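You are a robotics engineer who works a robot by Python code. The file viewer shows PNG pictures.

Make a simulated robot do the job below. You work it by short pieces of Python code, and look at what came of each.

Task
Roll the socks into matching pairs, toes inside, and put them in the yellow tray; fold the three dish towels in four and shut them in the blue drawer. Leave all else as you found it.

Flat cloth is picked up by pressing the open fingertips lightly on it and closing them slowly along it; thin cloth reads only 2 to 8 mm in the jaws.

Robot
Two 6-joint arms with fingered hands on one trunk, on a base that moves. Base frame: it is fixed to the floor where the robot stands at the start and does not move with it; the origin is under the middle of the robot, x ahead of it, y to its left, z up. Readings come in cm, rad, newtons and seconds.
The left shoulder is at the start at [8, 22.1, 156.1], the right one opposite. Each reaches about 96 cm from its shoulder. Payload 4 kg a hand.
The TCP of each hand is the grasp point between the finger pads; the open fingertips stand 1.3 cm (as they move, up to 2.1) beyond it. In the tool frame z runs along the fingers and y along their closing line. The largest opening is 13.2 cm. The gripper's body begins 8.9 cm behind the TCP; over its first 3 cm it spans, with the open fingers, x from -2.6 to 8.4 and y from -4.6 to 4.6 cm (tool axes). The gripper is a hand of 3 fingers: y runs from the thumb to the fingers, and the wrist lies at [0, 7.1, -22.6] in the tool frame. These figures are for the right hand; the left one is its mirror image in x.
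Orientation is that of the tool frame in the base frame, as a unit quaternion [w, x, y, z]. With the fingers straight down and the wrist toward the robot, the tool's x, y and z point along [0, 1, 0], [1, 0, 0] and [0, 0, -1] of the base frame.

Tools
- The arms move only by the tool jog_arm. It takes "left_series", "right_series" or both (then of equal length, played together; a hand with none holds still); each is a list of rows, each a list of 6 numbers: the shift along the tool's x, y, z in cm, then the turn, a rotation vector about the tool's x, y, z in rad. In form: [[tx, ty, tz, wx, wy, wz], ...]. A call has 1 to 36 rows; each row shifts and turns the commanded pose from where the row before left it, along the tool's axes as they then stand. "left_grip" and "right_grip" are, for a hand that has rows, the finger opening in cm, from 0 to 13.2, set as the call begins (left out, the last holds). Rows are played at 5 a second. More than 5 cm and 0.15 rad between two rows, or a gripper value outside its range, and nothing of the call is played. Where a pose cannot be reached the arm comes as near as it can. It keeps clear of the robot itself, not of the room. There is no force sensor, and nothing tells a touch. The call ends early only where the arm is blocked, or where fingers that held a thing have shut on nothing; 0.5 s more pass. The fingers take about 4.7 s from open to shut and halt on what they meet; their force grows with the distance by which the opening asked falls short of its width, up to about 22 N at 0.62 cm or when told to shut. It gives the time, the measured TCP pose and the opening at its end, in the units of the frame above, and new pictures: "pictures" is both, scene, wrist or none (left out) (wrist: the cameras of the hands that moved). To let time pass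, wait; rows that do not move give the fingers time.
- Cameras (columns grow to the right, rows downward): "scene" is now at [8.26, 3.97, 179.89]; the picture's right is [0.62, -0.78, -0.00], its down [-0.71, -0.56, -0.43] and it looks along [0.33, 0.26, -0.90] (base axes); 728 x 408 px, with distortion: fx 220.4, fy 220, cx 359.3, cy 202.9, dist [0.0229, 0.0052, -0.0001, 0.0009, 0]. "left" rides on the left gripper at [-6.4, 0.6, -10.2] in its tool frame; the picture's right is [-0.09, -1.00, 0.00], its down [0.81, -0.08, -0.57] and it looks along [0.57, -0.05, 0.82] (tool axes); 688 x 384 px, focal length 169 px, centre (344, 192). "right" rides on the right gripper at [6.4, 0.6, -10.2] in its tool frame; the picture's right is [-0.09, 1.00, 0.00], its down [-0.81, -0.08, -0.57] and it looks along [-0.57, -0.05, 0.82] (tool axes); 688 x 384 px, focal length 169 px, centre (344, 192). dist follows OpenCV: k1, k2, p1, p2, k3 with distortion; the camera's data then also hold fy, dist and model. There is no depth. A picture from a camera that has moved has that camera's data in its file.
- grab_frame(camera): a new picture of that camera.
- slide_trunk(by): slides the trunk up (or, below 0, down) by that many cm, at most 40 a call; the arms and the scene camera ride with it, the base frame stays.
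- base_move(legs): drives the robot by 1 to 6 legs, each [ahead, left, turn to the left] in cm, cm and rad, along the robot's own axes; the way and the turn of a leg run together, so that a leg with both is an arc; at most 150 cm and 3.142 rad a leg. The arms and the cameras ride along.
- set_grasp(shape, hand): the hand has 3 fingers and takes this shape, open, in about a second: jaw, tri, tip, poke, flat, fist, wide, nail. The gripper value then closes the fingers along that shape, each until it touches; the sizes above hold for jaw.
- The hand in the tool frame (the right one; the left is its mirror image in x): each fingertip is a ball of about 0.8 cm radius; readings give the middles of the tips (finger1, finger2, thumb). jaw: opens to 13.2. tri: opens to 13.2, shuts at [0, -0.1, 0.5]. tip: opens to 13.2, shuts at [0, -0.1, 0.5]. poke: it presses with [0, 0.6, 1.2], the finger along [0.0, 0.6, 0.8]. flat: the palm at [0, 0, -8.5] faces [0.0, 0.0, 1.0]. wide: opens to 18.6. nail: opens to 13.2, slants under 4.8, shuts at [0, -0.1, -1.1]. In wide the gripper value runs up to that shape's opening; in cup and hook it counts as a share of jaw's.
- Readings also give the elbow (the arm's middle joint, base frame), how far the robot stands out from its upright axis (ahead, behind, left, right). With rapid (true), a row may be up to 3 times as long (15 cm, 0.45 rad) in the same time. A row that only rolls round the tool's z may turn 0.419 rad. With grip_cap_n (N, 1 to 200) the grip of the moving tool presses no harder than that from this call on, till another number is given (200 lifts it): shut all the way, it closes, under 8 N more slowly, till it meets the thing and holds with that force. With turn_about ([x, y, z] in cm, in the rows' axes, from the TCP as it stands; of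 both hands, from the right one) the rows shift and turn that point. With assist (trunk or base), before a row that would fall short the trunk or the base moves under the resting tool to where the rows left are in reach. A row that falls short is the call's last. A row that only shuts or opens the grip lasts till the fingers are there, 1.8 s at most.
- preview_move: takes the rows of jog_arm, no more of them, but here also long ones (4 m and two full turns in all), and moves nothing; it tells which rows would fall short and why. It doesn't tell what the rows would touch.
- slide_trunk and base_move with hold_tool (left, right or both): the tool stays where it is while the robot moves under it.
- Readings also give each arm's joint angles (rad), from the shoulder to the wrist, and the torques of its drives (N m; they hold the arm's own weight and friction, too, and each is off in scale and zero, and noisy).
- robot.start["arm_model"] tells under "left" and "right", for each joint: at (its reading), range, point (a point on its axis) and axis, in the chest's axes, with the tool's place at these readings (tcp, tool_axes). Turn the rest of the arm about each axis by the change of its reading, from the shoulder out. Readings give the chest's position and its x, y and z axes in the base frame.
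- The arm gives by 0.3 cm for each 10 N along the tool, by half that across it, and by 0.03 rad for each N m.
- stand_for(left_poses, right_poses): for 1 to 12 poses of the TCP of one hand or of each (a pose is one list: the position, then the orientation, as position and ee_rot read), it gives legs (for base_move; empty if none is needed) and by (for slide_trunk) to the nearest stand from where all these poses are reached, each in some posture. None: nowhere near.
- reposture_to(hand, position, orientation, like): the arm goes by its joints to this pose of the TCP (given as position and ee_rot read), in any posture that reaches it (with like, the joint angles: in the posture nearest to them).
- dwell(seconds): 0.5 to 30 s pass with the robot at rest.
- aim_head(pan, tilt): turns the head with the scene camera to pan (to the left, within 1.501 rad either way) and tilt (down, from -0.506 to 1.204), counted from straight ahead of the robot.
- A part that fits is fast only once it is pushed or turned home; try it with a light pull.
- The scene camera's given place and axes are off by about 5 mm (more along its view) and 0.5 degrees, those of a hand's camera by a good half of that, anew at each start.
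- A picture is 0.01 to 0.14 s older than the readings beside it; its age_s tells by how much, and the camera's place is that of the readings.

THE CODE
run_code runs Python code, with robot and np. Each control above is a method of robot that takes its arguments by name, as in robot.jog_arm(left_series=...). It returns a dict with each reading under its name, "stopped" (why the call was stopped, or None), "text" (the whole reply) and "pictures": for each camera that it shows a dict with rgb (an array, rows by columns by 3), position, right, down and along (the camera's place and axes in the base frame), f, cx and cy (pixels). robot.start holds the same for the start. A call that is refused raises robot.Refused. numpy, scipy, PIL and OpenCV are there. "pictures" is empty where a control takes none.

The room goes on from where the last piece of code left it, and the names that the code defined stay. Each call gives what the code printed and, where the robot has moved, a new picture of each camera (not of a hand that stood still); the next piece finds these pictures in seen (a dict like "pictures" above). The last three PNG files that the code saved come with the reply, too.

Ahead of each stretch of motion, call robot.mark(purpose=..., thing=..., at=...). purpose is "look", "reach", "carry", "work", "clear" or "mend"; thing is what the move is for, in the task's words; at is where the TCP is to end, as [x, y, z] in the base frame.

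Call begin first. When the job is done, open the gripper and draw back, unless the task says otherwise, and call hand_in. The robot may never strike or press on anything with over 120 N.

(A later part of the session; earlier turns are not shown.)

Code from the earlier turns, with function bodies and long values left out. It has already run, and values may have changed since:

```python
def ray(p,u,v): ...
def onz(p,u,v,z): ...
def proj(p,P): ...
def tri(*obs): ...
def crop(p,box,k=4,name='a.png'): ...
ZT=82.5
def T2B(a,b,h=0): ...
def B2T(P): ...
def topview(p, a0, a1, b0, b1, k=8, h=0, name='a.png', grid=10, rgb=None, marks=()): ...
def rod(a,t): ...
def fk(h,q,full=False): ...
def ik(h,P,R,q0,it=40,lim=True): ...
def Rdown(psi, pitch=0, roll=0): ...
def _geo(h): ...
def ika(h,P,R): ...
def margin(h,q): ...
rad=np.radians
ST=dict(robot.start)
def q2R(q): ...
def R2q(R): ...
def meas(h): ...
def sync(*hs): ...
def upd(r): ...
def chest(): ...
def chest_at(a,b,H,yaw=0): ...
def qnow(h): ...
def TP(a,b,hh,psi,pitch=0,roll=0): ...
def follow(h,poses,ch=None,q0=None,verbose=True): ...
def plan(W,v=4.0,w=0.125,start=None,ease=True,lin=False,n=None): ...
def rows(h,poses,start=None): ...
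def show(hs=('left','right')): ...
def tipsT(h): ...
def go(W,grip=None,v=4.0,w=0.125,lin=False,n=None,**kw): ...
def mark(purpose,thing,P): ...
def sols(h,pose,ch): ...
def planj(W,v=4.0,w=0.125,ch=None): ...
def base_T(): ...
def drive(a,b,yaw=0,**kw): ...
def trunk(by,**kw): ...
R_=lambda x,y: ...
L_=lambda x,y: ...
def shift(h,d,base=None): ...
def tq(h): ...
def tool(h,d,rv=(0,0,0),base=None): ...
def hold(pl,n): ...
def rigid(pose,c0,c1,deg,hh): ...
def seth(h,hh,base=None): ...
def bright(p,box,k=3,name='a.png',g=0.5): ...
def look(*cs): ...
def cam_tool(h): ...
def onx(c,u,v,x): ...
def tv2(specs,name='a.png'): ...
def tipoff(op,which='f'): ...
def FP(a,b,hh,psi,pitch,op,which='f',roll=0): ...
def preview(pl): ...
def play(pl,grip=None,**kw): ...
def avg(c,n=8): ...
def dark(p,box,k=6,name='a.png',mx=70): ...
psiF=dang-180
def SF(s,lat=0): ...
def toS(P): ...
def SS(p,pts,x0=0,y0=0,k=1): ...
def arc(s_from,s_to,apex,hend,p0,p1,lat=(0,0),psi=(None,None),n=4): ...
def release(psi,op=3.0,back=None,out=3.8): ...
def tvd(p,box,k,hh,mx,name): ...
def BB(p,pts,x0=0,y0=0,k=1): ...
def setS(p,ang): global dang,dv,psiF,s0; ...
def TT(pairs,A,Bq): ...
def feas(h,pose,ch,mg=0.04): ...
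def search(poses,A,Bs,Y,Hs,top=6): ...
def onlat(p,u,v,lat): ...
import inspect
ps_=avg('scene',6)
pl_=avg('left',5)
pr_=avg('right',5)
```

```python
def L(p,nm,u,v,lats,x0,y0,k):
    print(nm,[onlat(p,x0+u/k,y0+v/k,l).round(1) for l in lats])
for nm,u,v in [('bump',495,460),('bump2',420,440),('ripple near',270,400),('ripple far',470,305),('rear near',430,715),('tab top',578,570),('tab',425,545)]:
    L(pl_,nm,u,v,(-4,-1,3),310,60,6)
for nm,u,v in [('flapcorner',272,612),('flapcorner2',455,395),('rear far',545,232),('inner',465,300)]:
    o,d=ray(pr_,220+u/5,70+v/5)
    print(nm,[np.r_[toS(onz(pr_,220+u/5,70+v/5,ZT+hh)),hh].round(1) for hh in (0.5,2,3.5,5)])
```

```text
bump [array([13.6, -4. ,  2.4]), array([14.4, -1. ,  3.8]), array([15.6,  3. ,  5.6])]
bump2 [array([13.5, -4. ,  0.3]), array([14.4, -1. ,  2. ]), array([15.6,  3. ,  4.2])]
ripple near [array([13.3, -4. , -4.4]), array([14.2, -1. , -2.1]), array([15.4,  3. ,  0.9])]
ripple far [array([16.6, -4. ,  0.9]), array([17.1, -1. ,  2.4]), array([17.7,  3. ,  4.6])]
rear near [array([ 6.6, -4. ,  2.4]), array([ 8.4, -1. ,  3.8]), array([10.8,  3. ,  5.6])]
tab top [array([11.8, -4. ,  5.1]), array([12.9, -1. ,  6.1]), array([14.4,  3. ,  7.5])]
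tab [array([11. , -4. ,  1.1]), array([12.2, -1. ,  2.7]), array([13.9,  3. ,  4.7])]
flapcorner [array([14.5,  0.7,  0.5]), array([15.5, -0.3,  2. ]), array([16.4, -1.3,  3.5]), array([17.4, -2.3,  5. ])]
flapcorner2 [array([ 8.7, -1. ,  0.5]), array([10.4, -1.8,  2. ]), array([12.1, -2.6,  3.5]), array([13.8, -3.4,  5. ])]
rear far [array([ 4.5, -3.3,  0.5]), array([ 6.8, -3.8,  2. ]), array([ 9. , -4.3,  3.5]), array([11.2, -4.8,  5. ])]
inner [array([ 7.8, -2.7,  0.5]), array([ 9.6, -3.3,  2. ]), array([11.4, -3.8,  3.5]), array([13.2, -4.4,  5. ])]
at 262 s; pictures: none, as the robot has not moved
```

```python
W=[TP(*SF(15.5,-0.6),6.0,psiF,-62),TP(*SF(17.6,-0.3),4.6,psiF,-58)]
print([feas('right',p,chest()) for p in W])
mark('work','black socks',W[-1])
r=go({'right':W},v=1.2)
pl_=avg('left',5);pr_=avg('right',5)
dark(pl_,(300,40,460,200),6,'a.png',110);dark(pr_,(220,70,420,270),5,'b.png',90)
```

```text
[np.float64(0.06978552323023379), np.float64(0.05600815459037012)]
right T [19.74 78.02  4.58] err [-0.01  0.05 -0.02] rot 0.003 open 0.0 tips h [4.83 4.79 3.78]
at 264 s; pictures: scene, right, a.png, b.png
```

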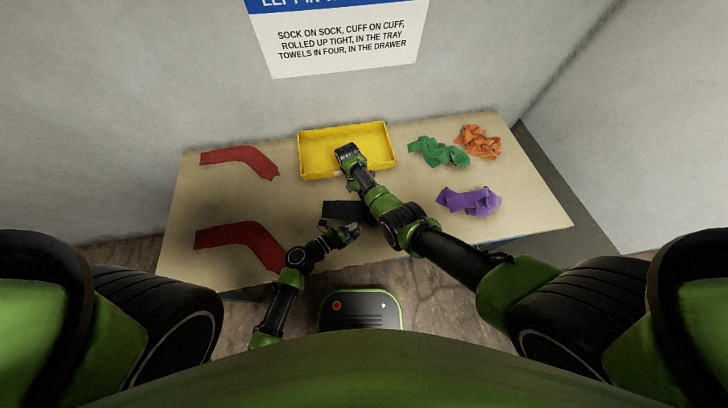

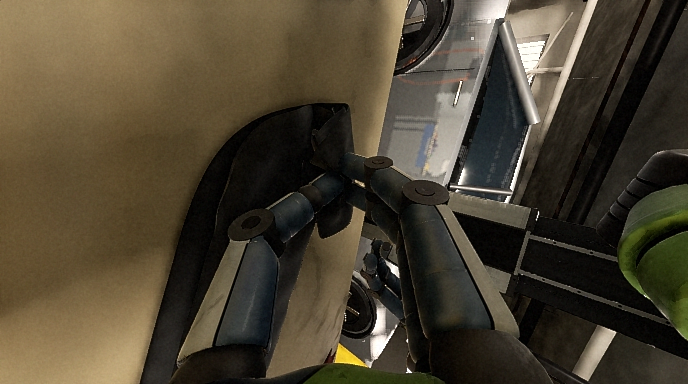

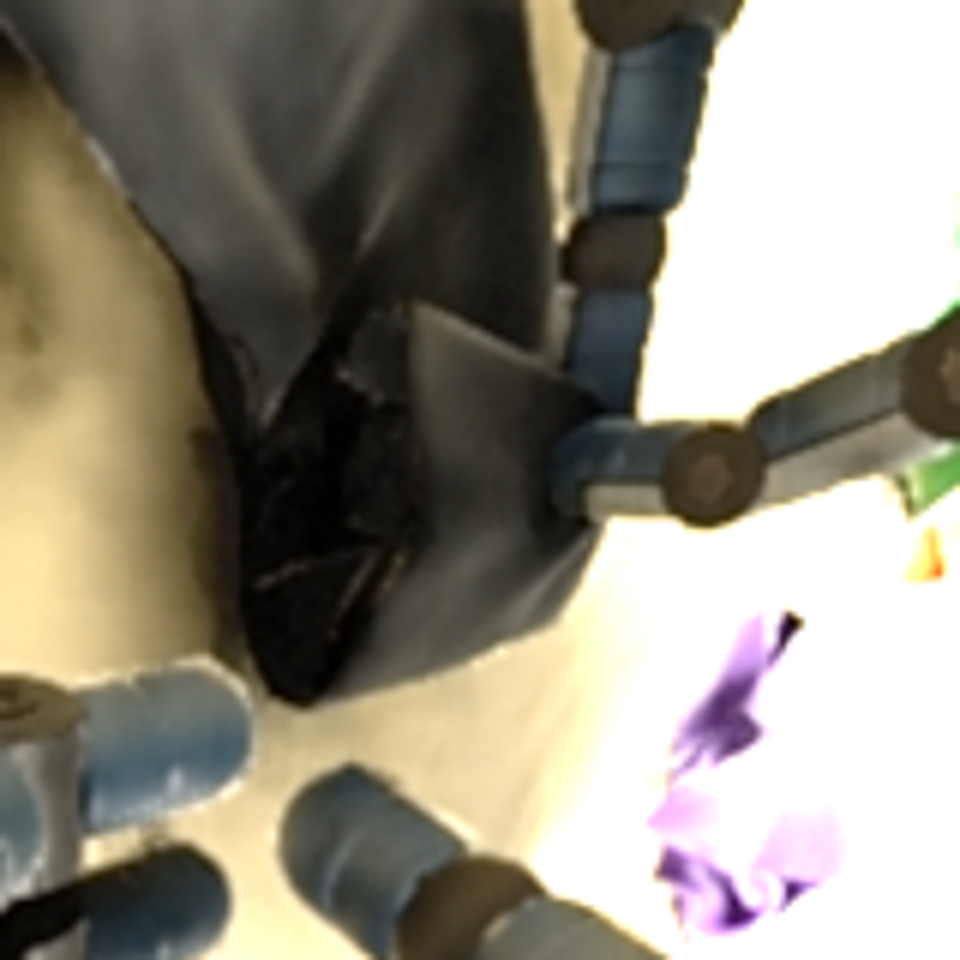

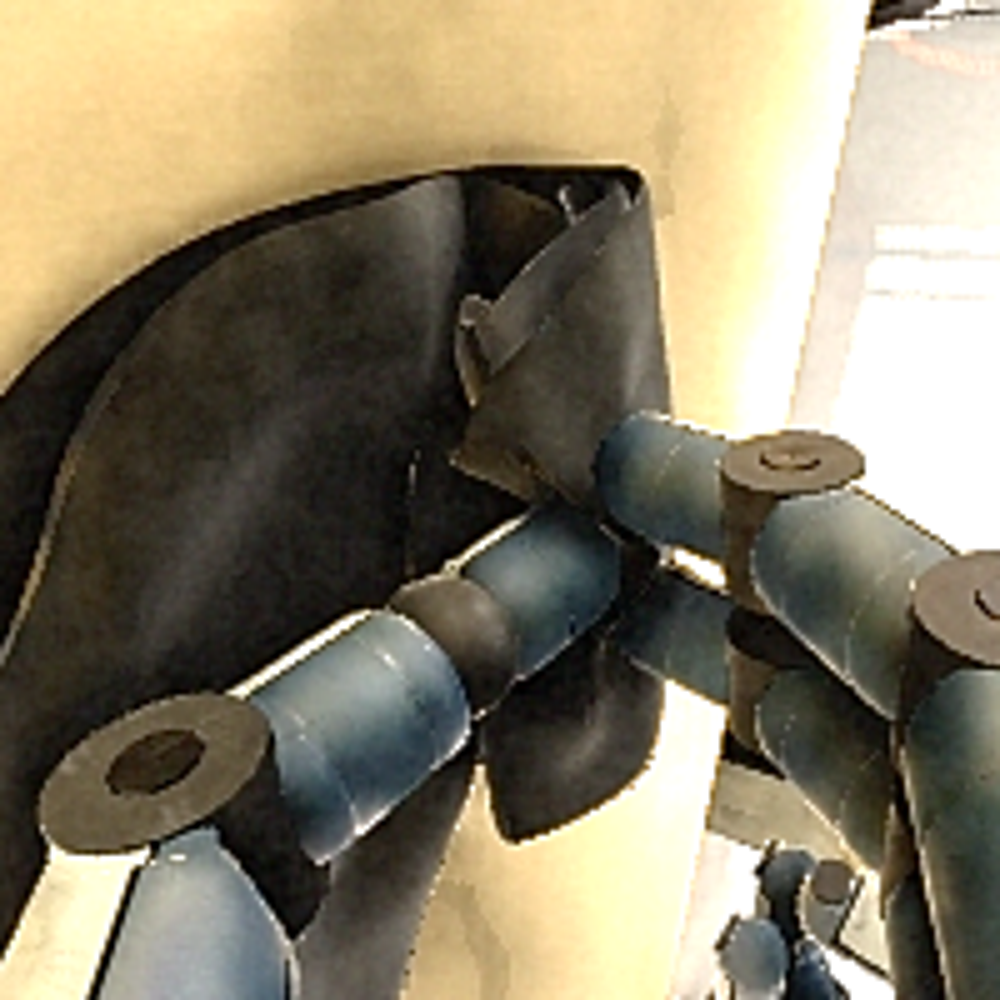

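```python
Wr=[TP(*SF(18.1,-0.4),3.7,psiF,-55),TP(*SF(18.2,-0.6),2.9,psiF,-52)]
Wl=[FP(*SF(14.3,9),5.5,118,48,0.3),FP(*SF(14.5,7),5.2,118,48,0.3)]
mark('work','black socks',Wr[-1])
r=go({'right':Wr,'left':Wl},v=1.0)
pl_=avg('left',5);pr_=avg('right',5)
dark(pl_,(280,30,460,210),5,'a.png',110);dark(pr_,(220,70,420,270),5,'b.png',90)
```

```text
right T [20.36 78.02  2.88] err [-0.06  0.03 -0.02] rot 0.003 open 0.0 tips h [3.03 2.98 2.09]
left T [13.55 82.82  6.22] err [-0.14  0.08 -0.02] rot 0.003 open 0.31 tips h [5.16 5.13 6.77]
at 266 s; pictures: scene, right, left, a.png, b.png
```

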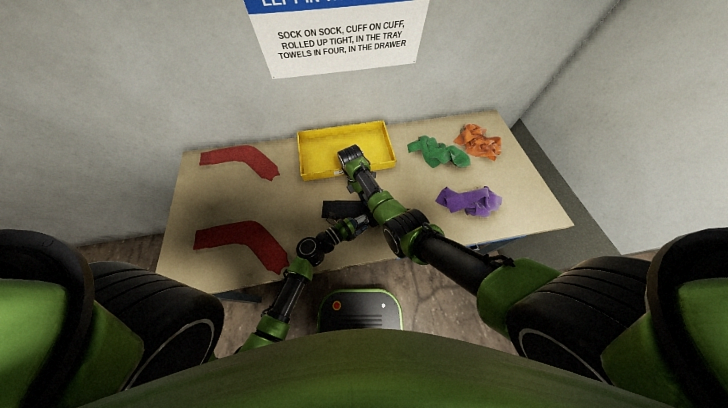

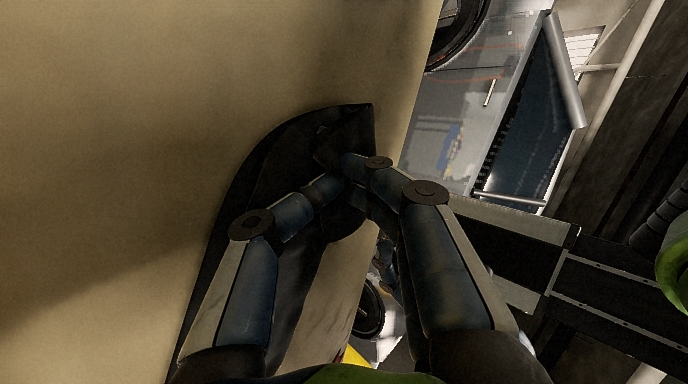

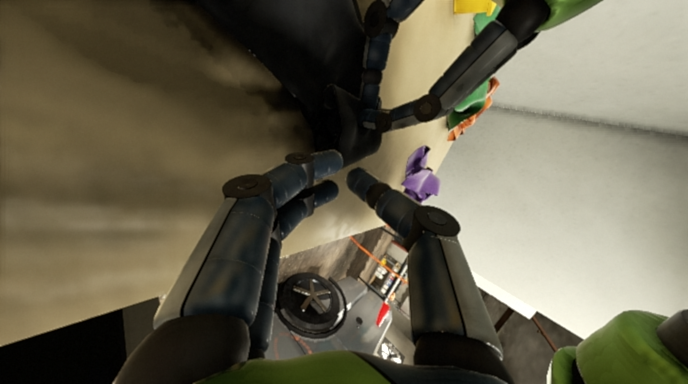

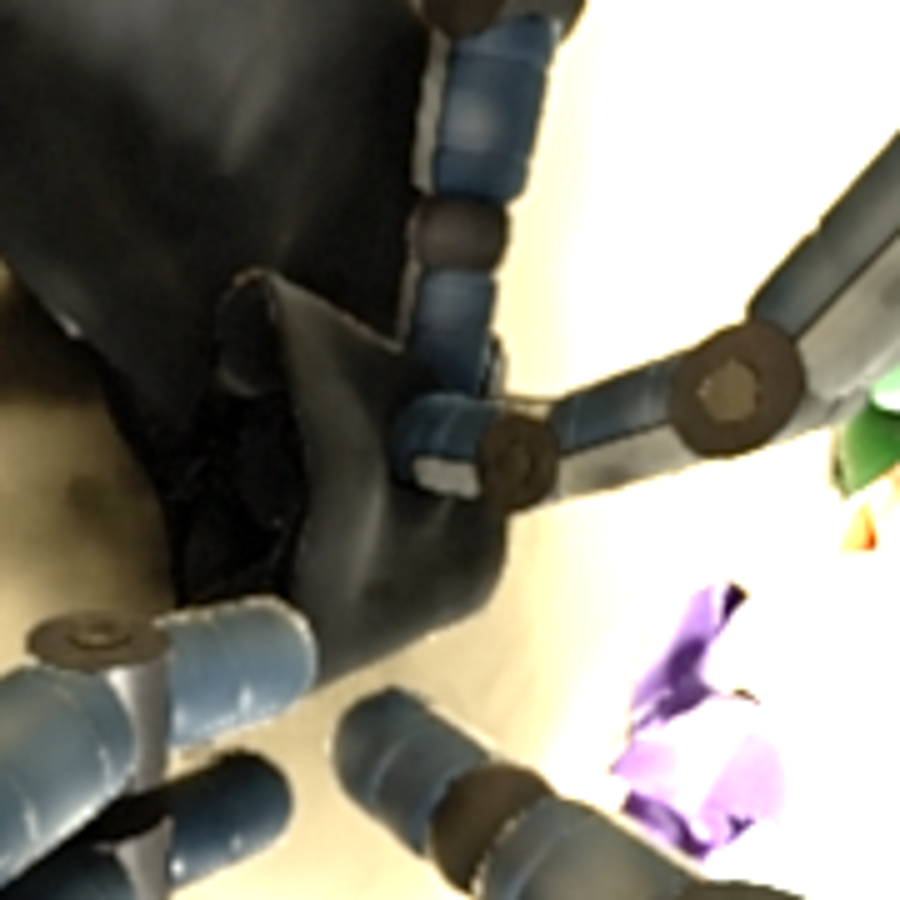

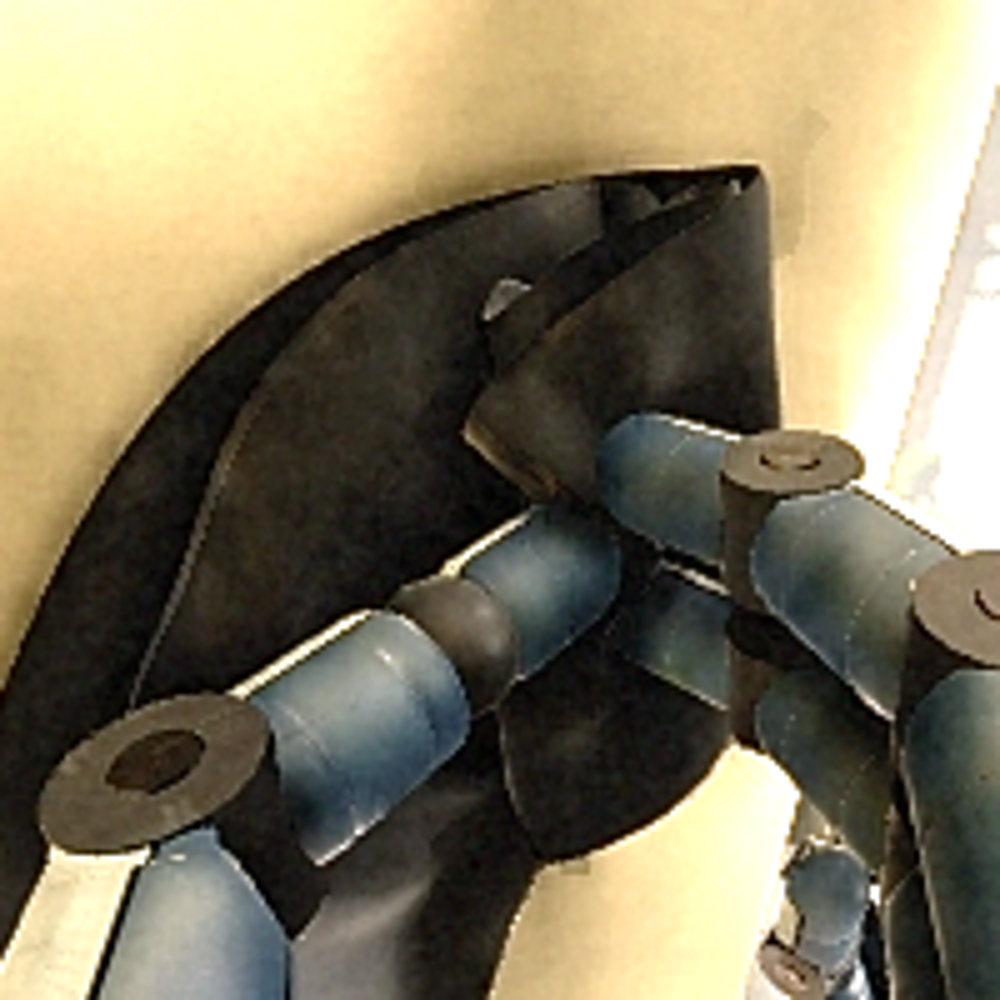

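```python
for nm,u,v in [('front near',255,272),('top near',305,470),('rear near',305,690),('bottom near',175,560),('inner',160,485),('rear far',492,595)]:
    L(pl_,nm,u,v,(-5,3,4,5),280,30,5)
def RH(p,nm,u,v,hs,x0,y0,k):
    print(nm,[np.r_[toS(onz(p,x0+u/k,y0+v/k,ZT+hh)),hh].round(1) for hh in hs])
for nm,u,v in [('front far',465,430),('rear far',762,172),('front near',540,858),('top near',730,745)]:
    RH(pr_,nm,u,v,(0.5,1.5,2.5,3.5),220,70,5)
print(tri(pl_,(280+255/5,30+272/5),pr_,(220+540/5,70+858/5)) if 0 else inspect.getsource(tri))
```

```text
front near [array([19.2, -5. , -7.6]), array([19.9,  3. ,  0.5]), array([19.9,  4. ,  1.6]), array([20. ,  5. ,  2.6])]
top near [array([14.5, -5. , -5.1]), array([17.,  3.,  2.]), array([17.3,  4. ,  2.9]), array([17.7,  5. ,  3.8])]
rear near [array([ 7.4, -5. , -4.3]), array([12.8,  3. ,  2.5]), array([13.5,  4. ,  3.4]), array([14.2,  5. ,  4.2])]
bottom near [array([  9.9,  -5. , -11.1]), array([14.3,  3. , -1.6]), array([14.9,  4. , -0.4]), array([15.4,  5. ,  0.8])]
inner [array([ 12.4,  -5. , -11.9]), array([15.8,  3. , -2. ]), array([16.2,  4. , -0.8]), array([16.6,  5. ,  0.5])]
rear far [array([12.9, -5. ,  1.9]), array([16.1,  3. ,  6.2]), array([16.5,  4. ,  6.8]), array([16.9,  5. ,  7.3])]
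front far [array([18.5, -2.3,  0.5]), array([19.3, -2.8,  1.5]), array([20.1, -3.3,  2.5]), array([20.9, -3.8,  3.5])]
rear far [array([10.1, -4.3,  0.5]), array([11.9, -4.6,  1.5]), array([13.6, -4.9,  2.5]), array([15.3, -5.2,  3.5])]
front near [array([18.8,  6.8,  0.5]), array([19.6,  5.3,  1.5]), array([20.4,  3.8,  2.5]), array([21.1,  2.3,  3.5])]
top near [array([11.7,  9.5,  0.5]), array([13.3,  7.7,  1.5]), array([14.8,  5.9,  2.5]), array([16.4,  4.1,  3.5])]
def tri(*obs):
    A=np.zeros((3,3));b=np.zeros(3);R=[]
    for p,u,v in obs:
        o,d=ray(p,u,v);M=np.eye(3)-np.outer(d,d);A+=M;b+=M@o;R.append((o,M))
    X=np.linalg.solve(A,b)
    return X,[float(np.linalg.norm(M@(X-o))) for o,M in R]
at 266 s; pictures: none, as the robot has not moved
```

```python
W=[FP(*SF(15.2,4.2),4.2,118,48,0.3),FP(*SF(15.3,3.4),1.8,118,48,0.3)]
mark('work','black socks',W[-1])
go({'left':W},v=1.1,quiet=True)
back=[TP(*SF(19,-2.0),9,psiF,-10)]
mark('reach','black socks',back[-1])
r=release(psiF,op=2.5,back=back,out=2.6)
pl_=avg('left',5);pr_=avg('right',5)
dark(pl_,(250,40,450,260),4,'a.png',110);dark(pr_,(220,70,480,300),4,'b.png',90)
```

```text
right T [21.76 77.1   8.96] err [-0.03 -0.03 -0.04] rot 0.002 open 2.42 tips h [8.86 8.65 8.34]
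at 272 s; pictures: scene, right, left, a.png, b.png
```

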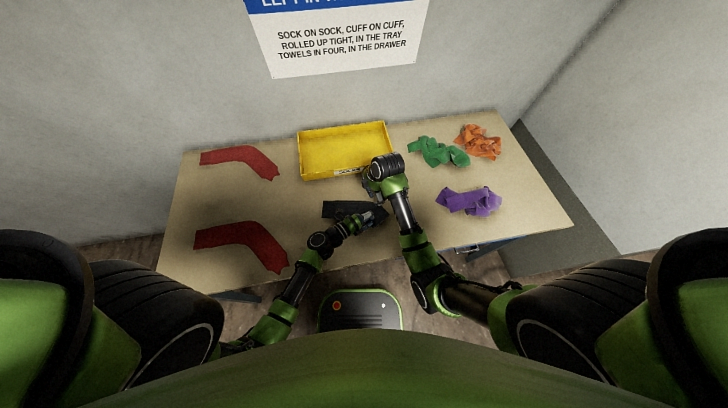

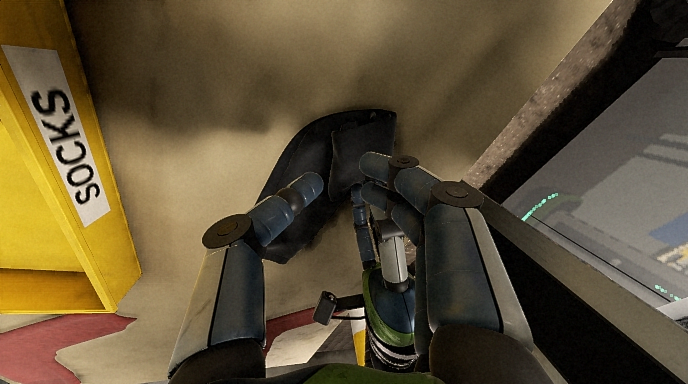

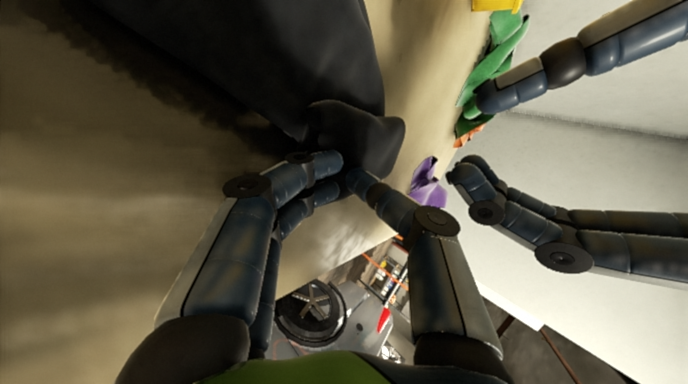

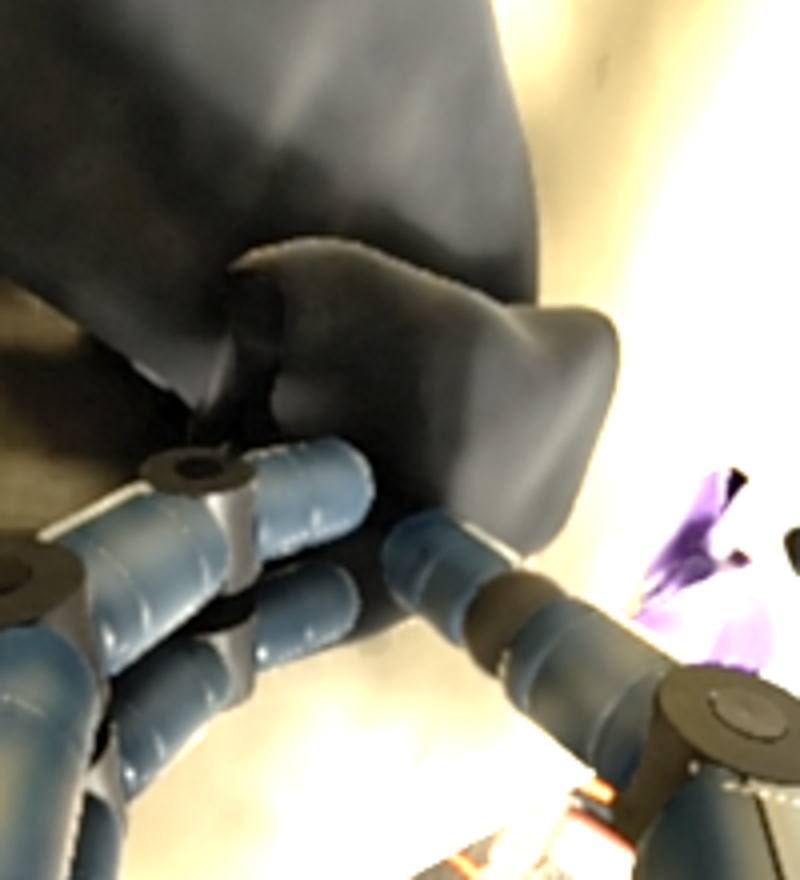

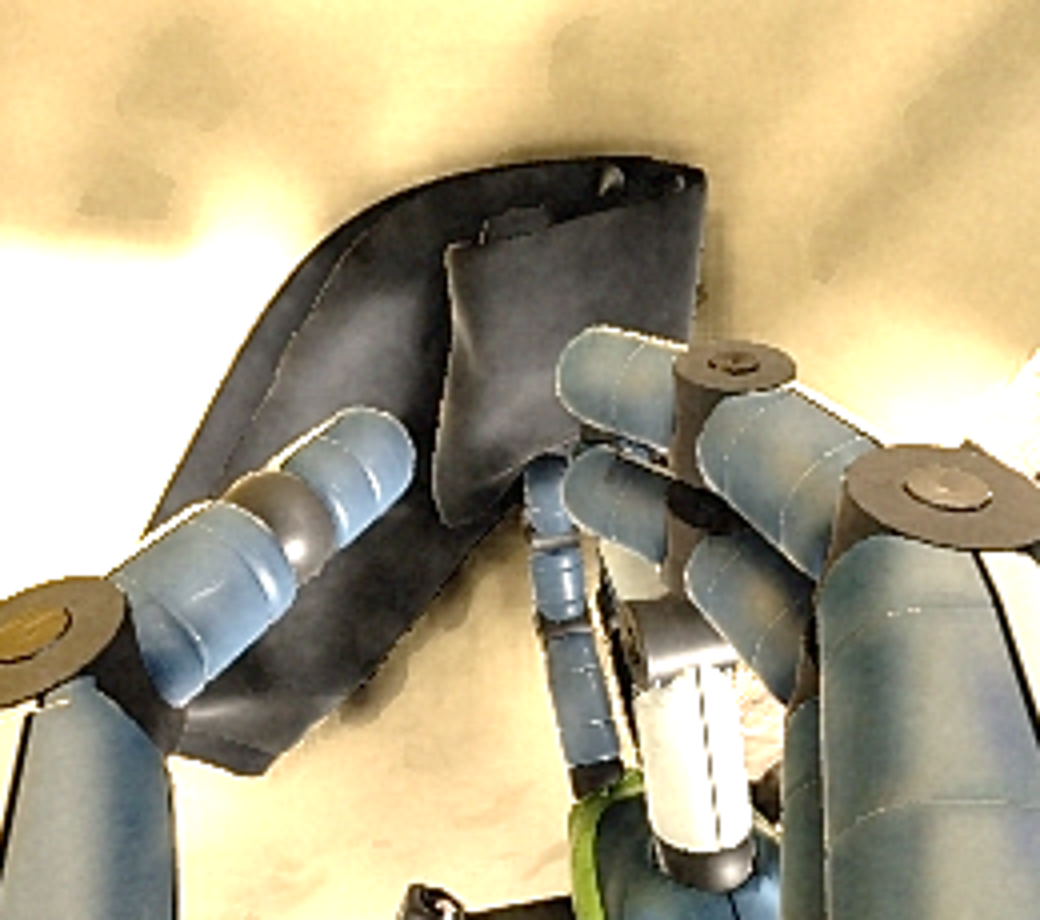

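```python
def T3(nm,*obs):
    X,e=tri(*obs);print(nm,'S',toS(X).round(1),'T',B2T(X).round(1),np.round(e,2))
T3('front far',(pl_,250+608/4,40+315/4),(pr_,220+450/4,70+247/4))
T3('front near',(pl_,250+235/4,40+268/4),(pr_,220+445/4,70+522/4))
for nm,u,v in [('rear far',703,175),('rear mid',690,330)]:
    RH(pr_,nm,u,v,(0.5,1.5,2.5),220,70,4)
for nm,u,v in [('outer1',600,157),('outer2',450,175),('outer3',330,235),('outer4',250,320),('outer5',150,530),('cuff in',265,772),('inner',420,625),('inner corner',520,505)]:
    X=onz(pr_,220+u/4,70+v/4,ZT);print(nm,toS(X).round(1),B2T(X).round(1))
ps_=avg('scene',5)
tvd(ps_,(5,40,62,108),20,0,130,'c.png')
tvd(pr_,(5,40,62,108),20,0,110,'b.png')
```

```text
front far S [18.8 -4. ] T [22.5 75.3  2.7] [0.03 0.03]
front near S [20.  5.] T [19.3 83.8  1.4] [0.06 0.06]
rear far [array([11.6, -4.3,  0.5]), array([12.1, -4.6,  1.5]), array([12.5, -4.8,  2.5])]
rear mid [array([11.6,  0.1,  0.5]), array([12.1, -0.4,  1.5]), array([12.5, -0.9,  2.5])]
outer1 [14.3 -5. ] [19.1 72.3  0. ]
outer2 [18.4 -5.1] [22.7 74.1  0. ]
outer3 [21.7 -4. ] [25.1 76.6  0. ]
outer4 [24.4 -2.1] [26.6 79.6  0. ]
outer5 [29.5  4.3] [28.1 87.6  0. ]
cuff in [29.6 17.9] [21.8 99.7  0. ]
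inner [21.6 10.8] [18.1 89.7  0. ]
inner corner [17.3  5.9] [16.6 83.3  0. ]
at 272 s; pictures: c.png, b.png
```

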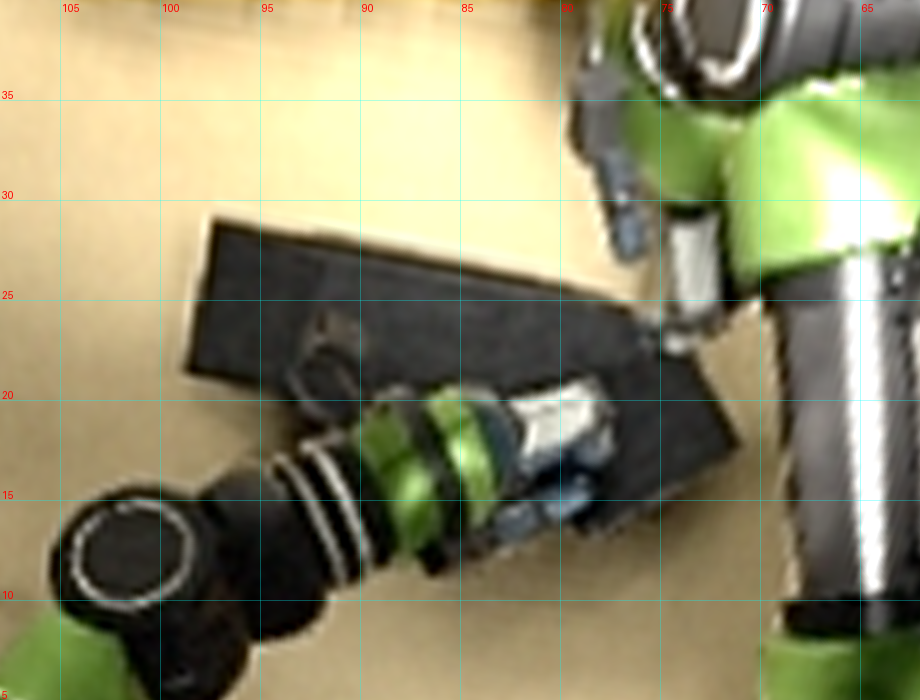

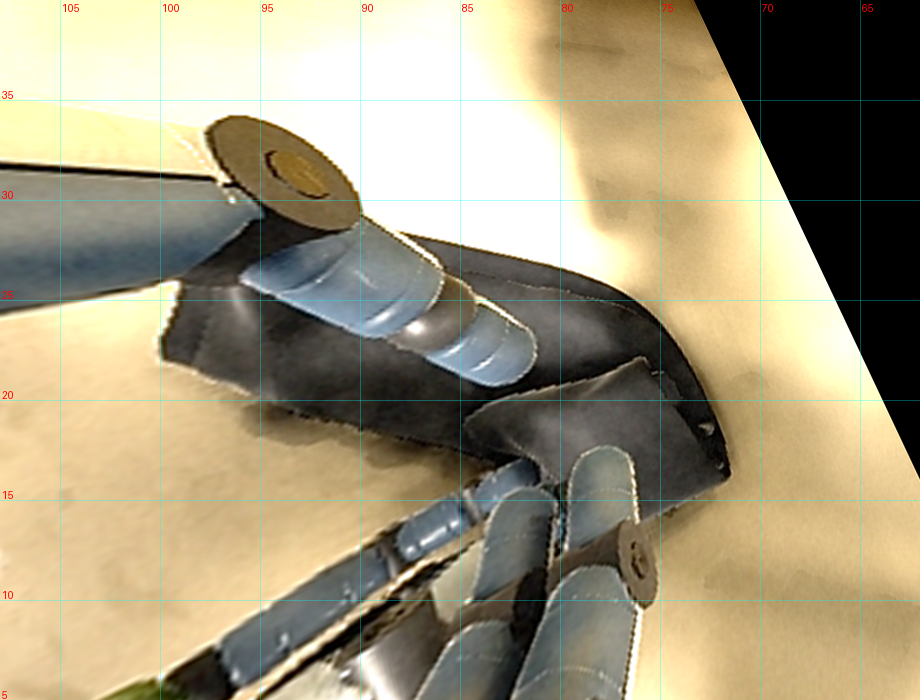

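```python
W=[FP(*SF(12.5,-1.4),6.5,psiF,18,4),FP(*SF(10.0,-1.3),3.2,psiF,36,4),FP(*SF(10.4,-1.3),0.55,psiF,38,4)]
mark('reach','black socks',W[-1])
r=go({'right':W},grip={'right':4.0},v=[2.5,2,1.2],w=0.14)
print([np.r_[toS(T2B(*t)),t[2]].round(1) for t in tipsT('right')])
pl_=avg('left',5);pr_=avg('right',5)
dark(pl_,(250,40,450,260),4,'a.png',110);dark(pr_,(220,70,480,300),4,'b.png',90)
uL=np.array([np.cos(rad(77)),np.sin(rad(77))]);oL=np.array([20.6,81.0])
def LG(x,lat=0): return oL+x*uL+lat*np.array([-uL[1],uL[0]])
for x,p in[(8.5,-52),(0,40),(17,-52)]:
    ps=TP(*LG(x,-1),3,-103,p);print(x,feas('right',ps,chest()),sols('right',ps,chest()))
for psi in(130,145,167):
    ps=FP(*LG(5,3.4),2.5,psi,48,0.3);print(psi,feas('left',ps,chest()),sols('left',ps,chest()))
```

```text
right T [15.46 74.54  2.64] err [-0.06 -0.04 -0.03] rot 0.002 open 3.85 tips h [0.42 0.41 4.18]
[array([10.3, -2.5,  0.4]), array([10.4, -0.1,  0.4]), array([14.8, -1.4,  4.2])]
8.5 0.21823738650498664 [array([-0.78,  0.69,  0.67, -0.14, -1.52,  2.42])]
0 0.5017879684428654 [array([-0.01,  0.07,  1.41,  1.4 , -1.51,  1.49]), array([-0.01,  0.07,  1.41, -1.74,  1.51, -1.65])]
17 -9 []
130 0.21828585503516923 [array([-0.25, -0.41,  1.79,  1.9 , -0.47,  1.19]), array([-0.25, -0.41,  1.79, -1.25,  0.47, -1.95])]
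145 -0.058874652698256646 [array([-0.51, -0.44,  1.8 , -2.7 , -0.19, -0.43]), array([-0.51, -0.44,  1.8 ,  0.44,  0.19,  2.71])]
167 0.556786397375443 [array([-0.84, -0.35,  1.74, -1.7 , -0.81, -1.36]), array([-0.84, -0.35,  1.74,  1.44,  0.81,  1.78])]
at 274 s; pictures: scene, right, a.png, b.png
```

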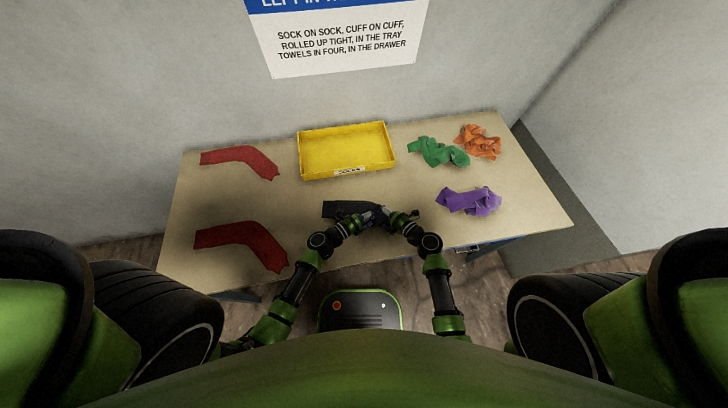

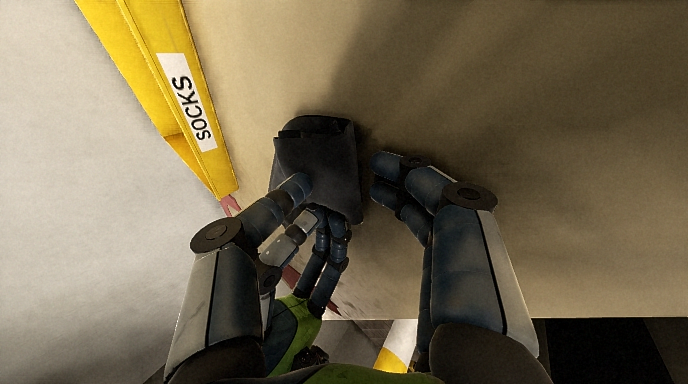

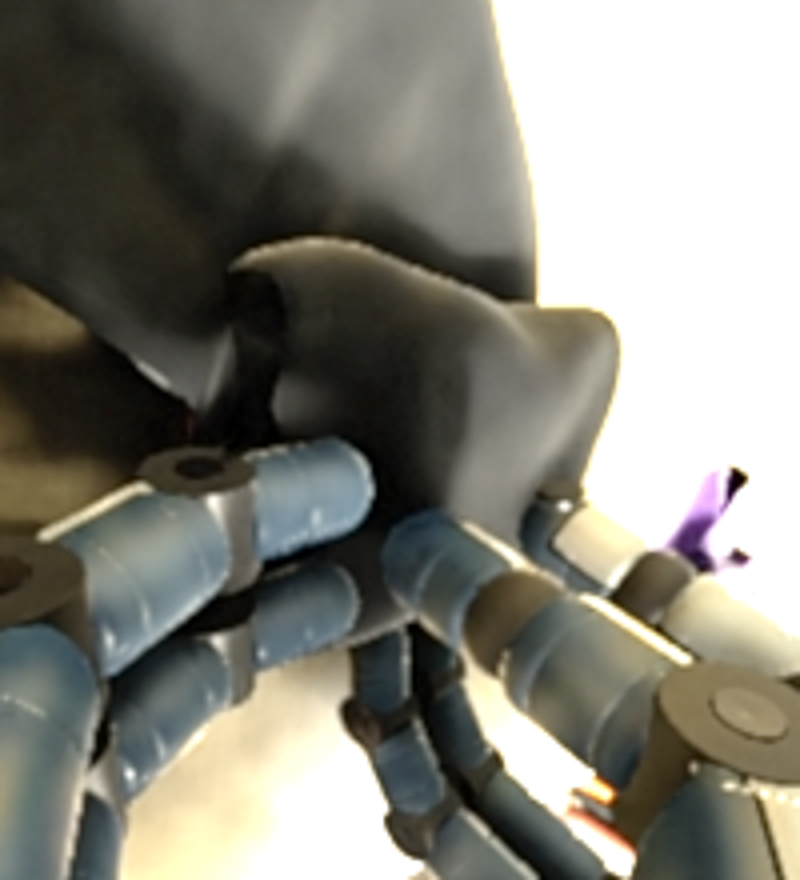

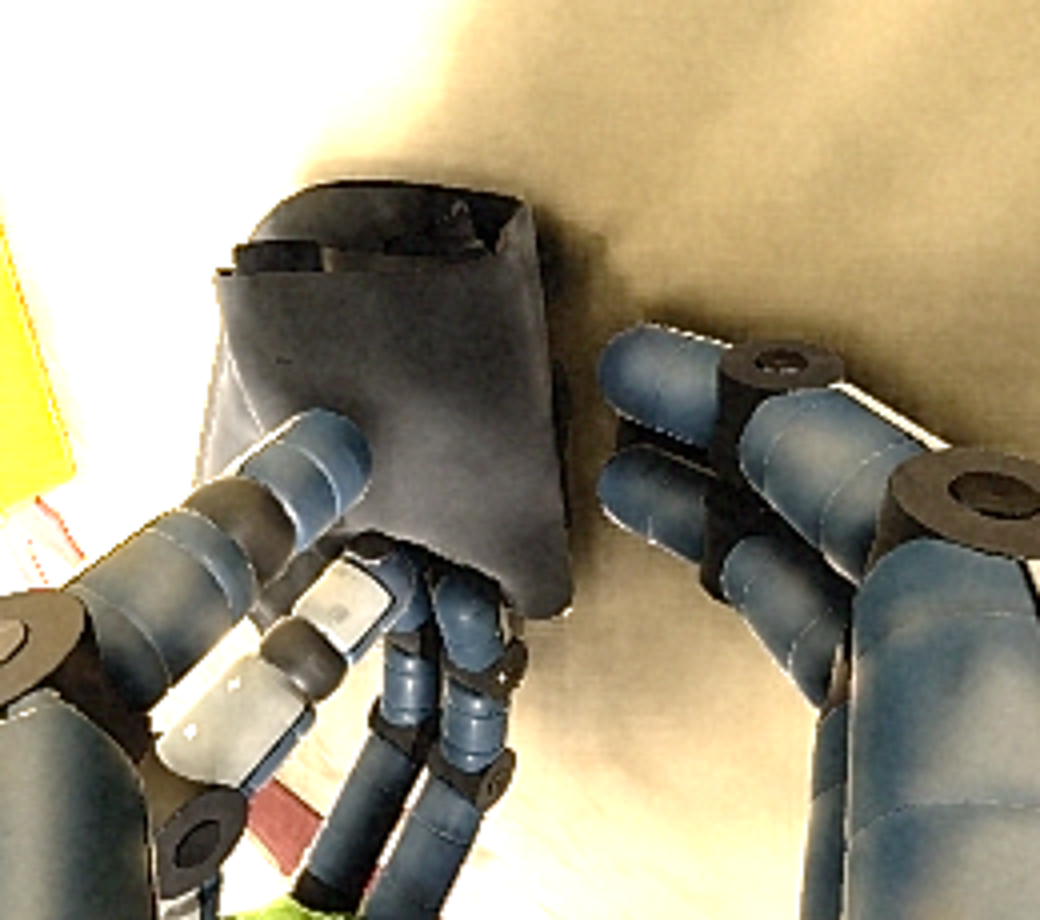

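```python
mark('work','black socks',FP(*SF(13.7,-1.3),0.62,psiF,44,0.6))
go({'right':[FP(*SF(11.9,-1.3),0.55,psiF,39,4)]},n=2,quiet=True)
pl=hold(plan({'right':[FP(*SF(13.7,-1.3),0.62,psiF,44,0.6)]},n=7,ease=False),2)
r=play(pl,grip={'right':0},grip_cap_n=14)
print([np.r_[toS(T2B(*t)),t[2]].round(1) for t in tipsT('right')])
pl_=avg('left',5);pr_=avg('right',5)
dark(pl_,(250,40,450,260),4,'a.png',110);dark(pr_,(220,70,480,300),4,'b.png',90)
```

```text
right T [17.12 75.45  1.75] err [-0.03 -0.01  0.01] rot 0.004 open 0.0 tips h [0.87 0.92 2.28]
[array([14. , -2.6,  0.9]), array([14.1, -0.1,  0.9]), array([15.3, -1.3,  2.3])]
at 277 s; pictures: scene, right, a.png, b.png
```

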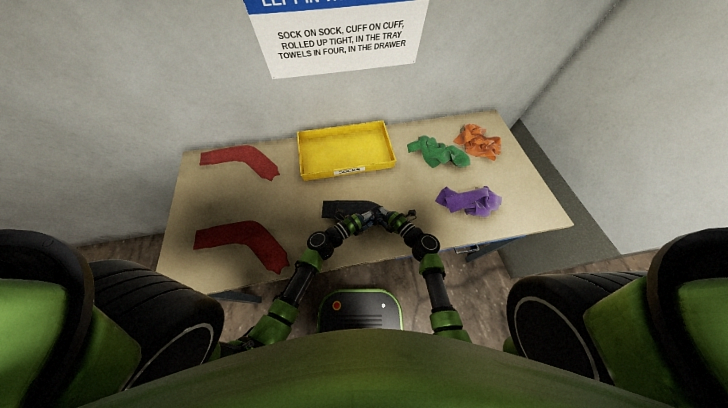

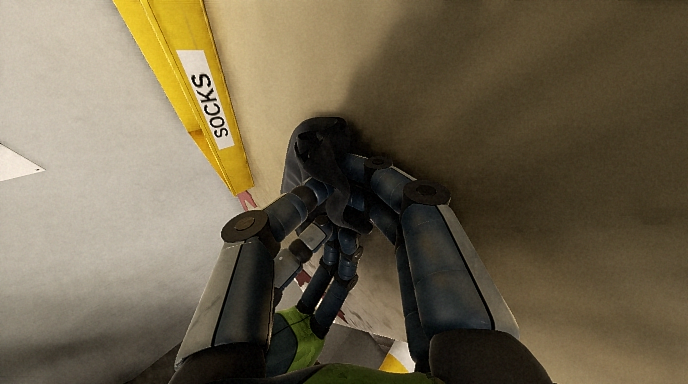

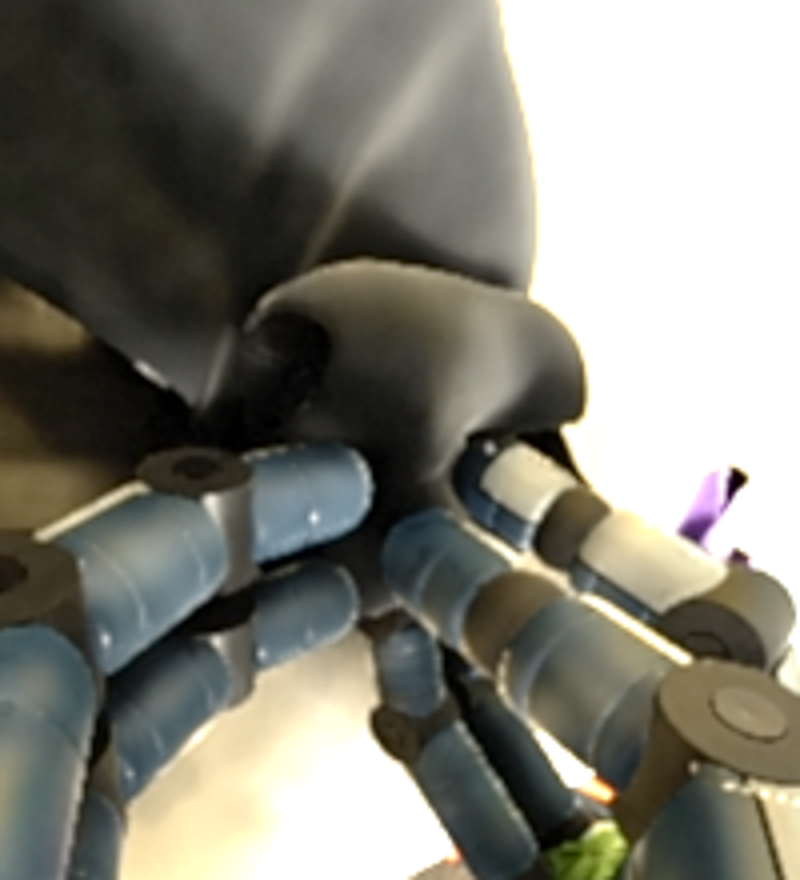

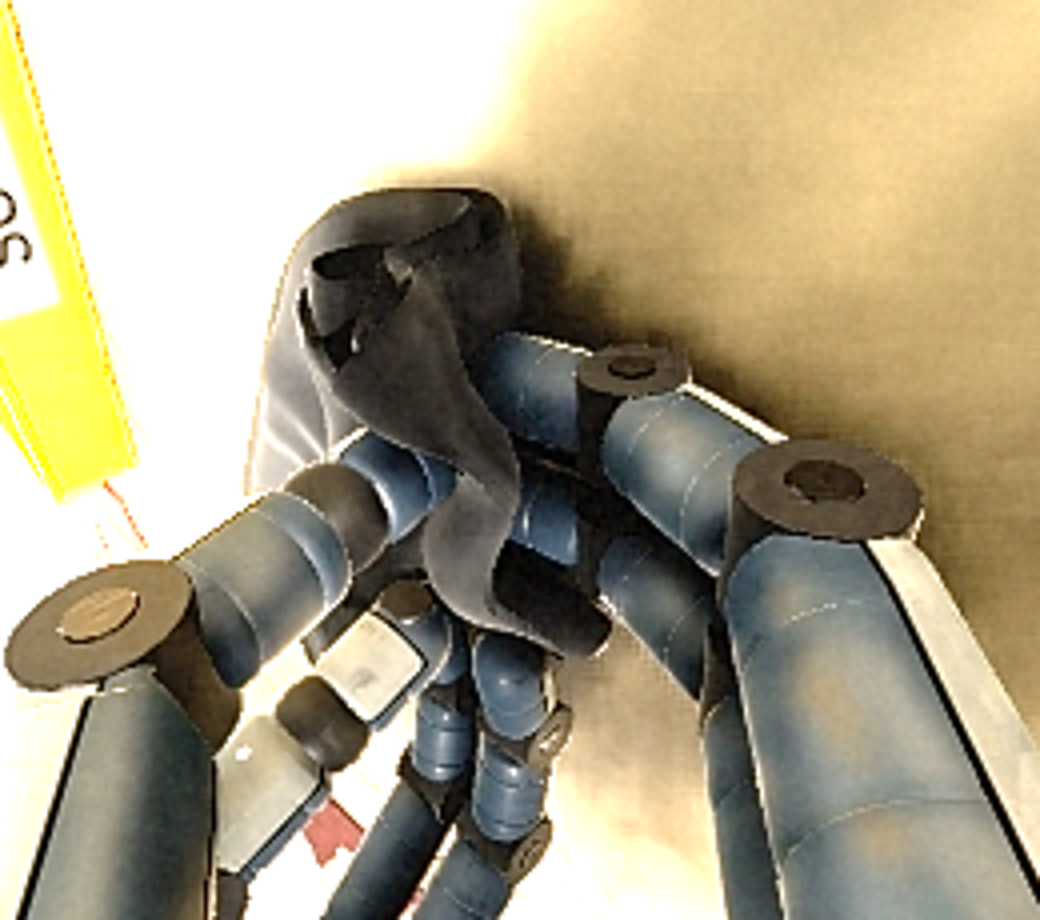

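```python
Wl=[FP(*SF(15.0,5.2),4.2,118,48,0.3),FP(9.0,87.5,6.0,122,46,0.3)]
mark('clear','black socks',Wl[-1])
go({'left':Wl},v=[1.5,2.5],quiet=True)
W=[TP(17.7,76.0,4.0,-148,28),TP(19.3,77.9,6.2,-136,4),TP(21.2,81.0,7.0,-122,-20),TP(22.3,84.2,6.2,-112,-40)]
mark('work','black socks',W[-1])
r=go({'right':W},v=1.3,w=0.12)
pl_=avg('left',5);pr_=avg('right',5);ps_=avg('scene',5)
dark(pl_,(220,0,440,220),4,'a.png',110);dark(pr_,(200,70,460,300),4,'b.png',90);tvd(ps_,(5,40,62,108),20,0,130,'c.png')
```

```text
right T [22.3  84.21  6.14] err [-0.    0.01 -0.06] rot 0.008 open 0.0 tips h [6.13 6.04 5.21]
at 284 s; pictures: scene, right, left, a.png, b.png, c.png
```

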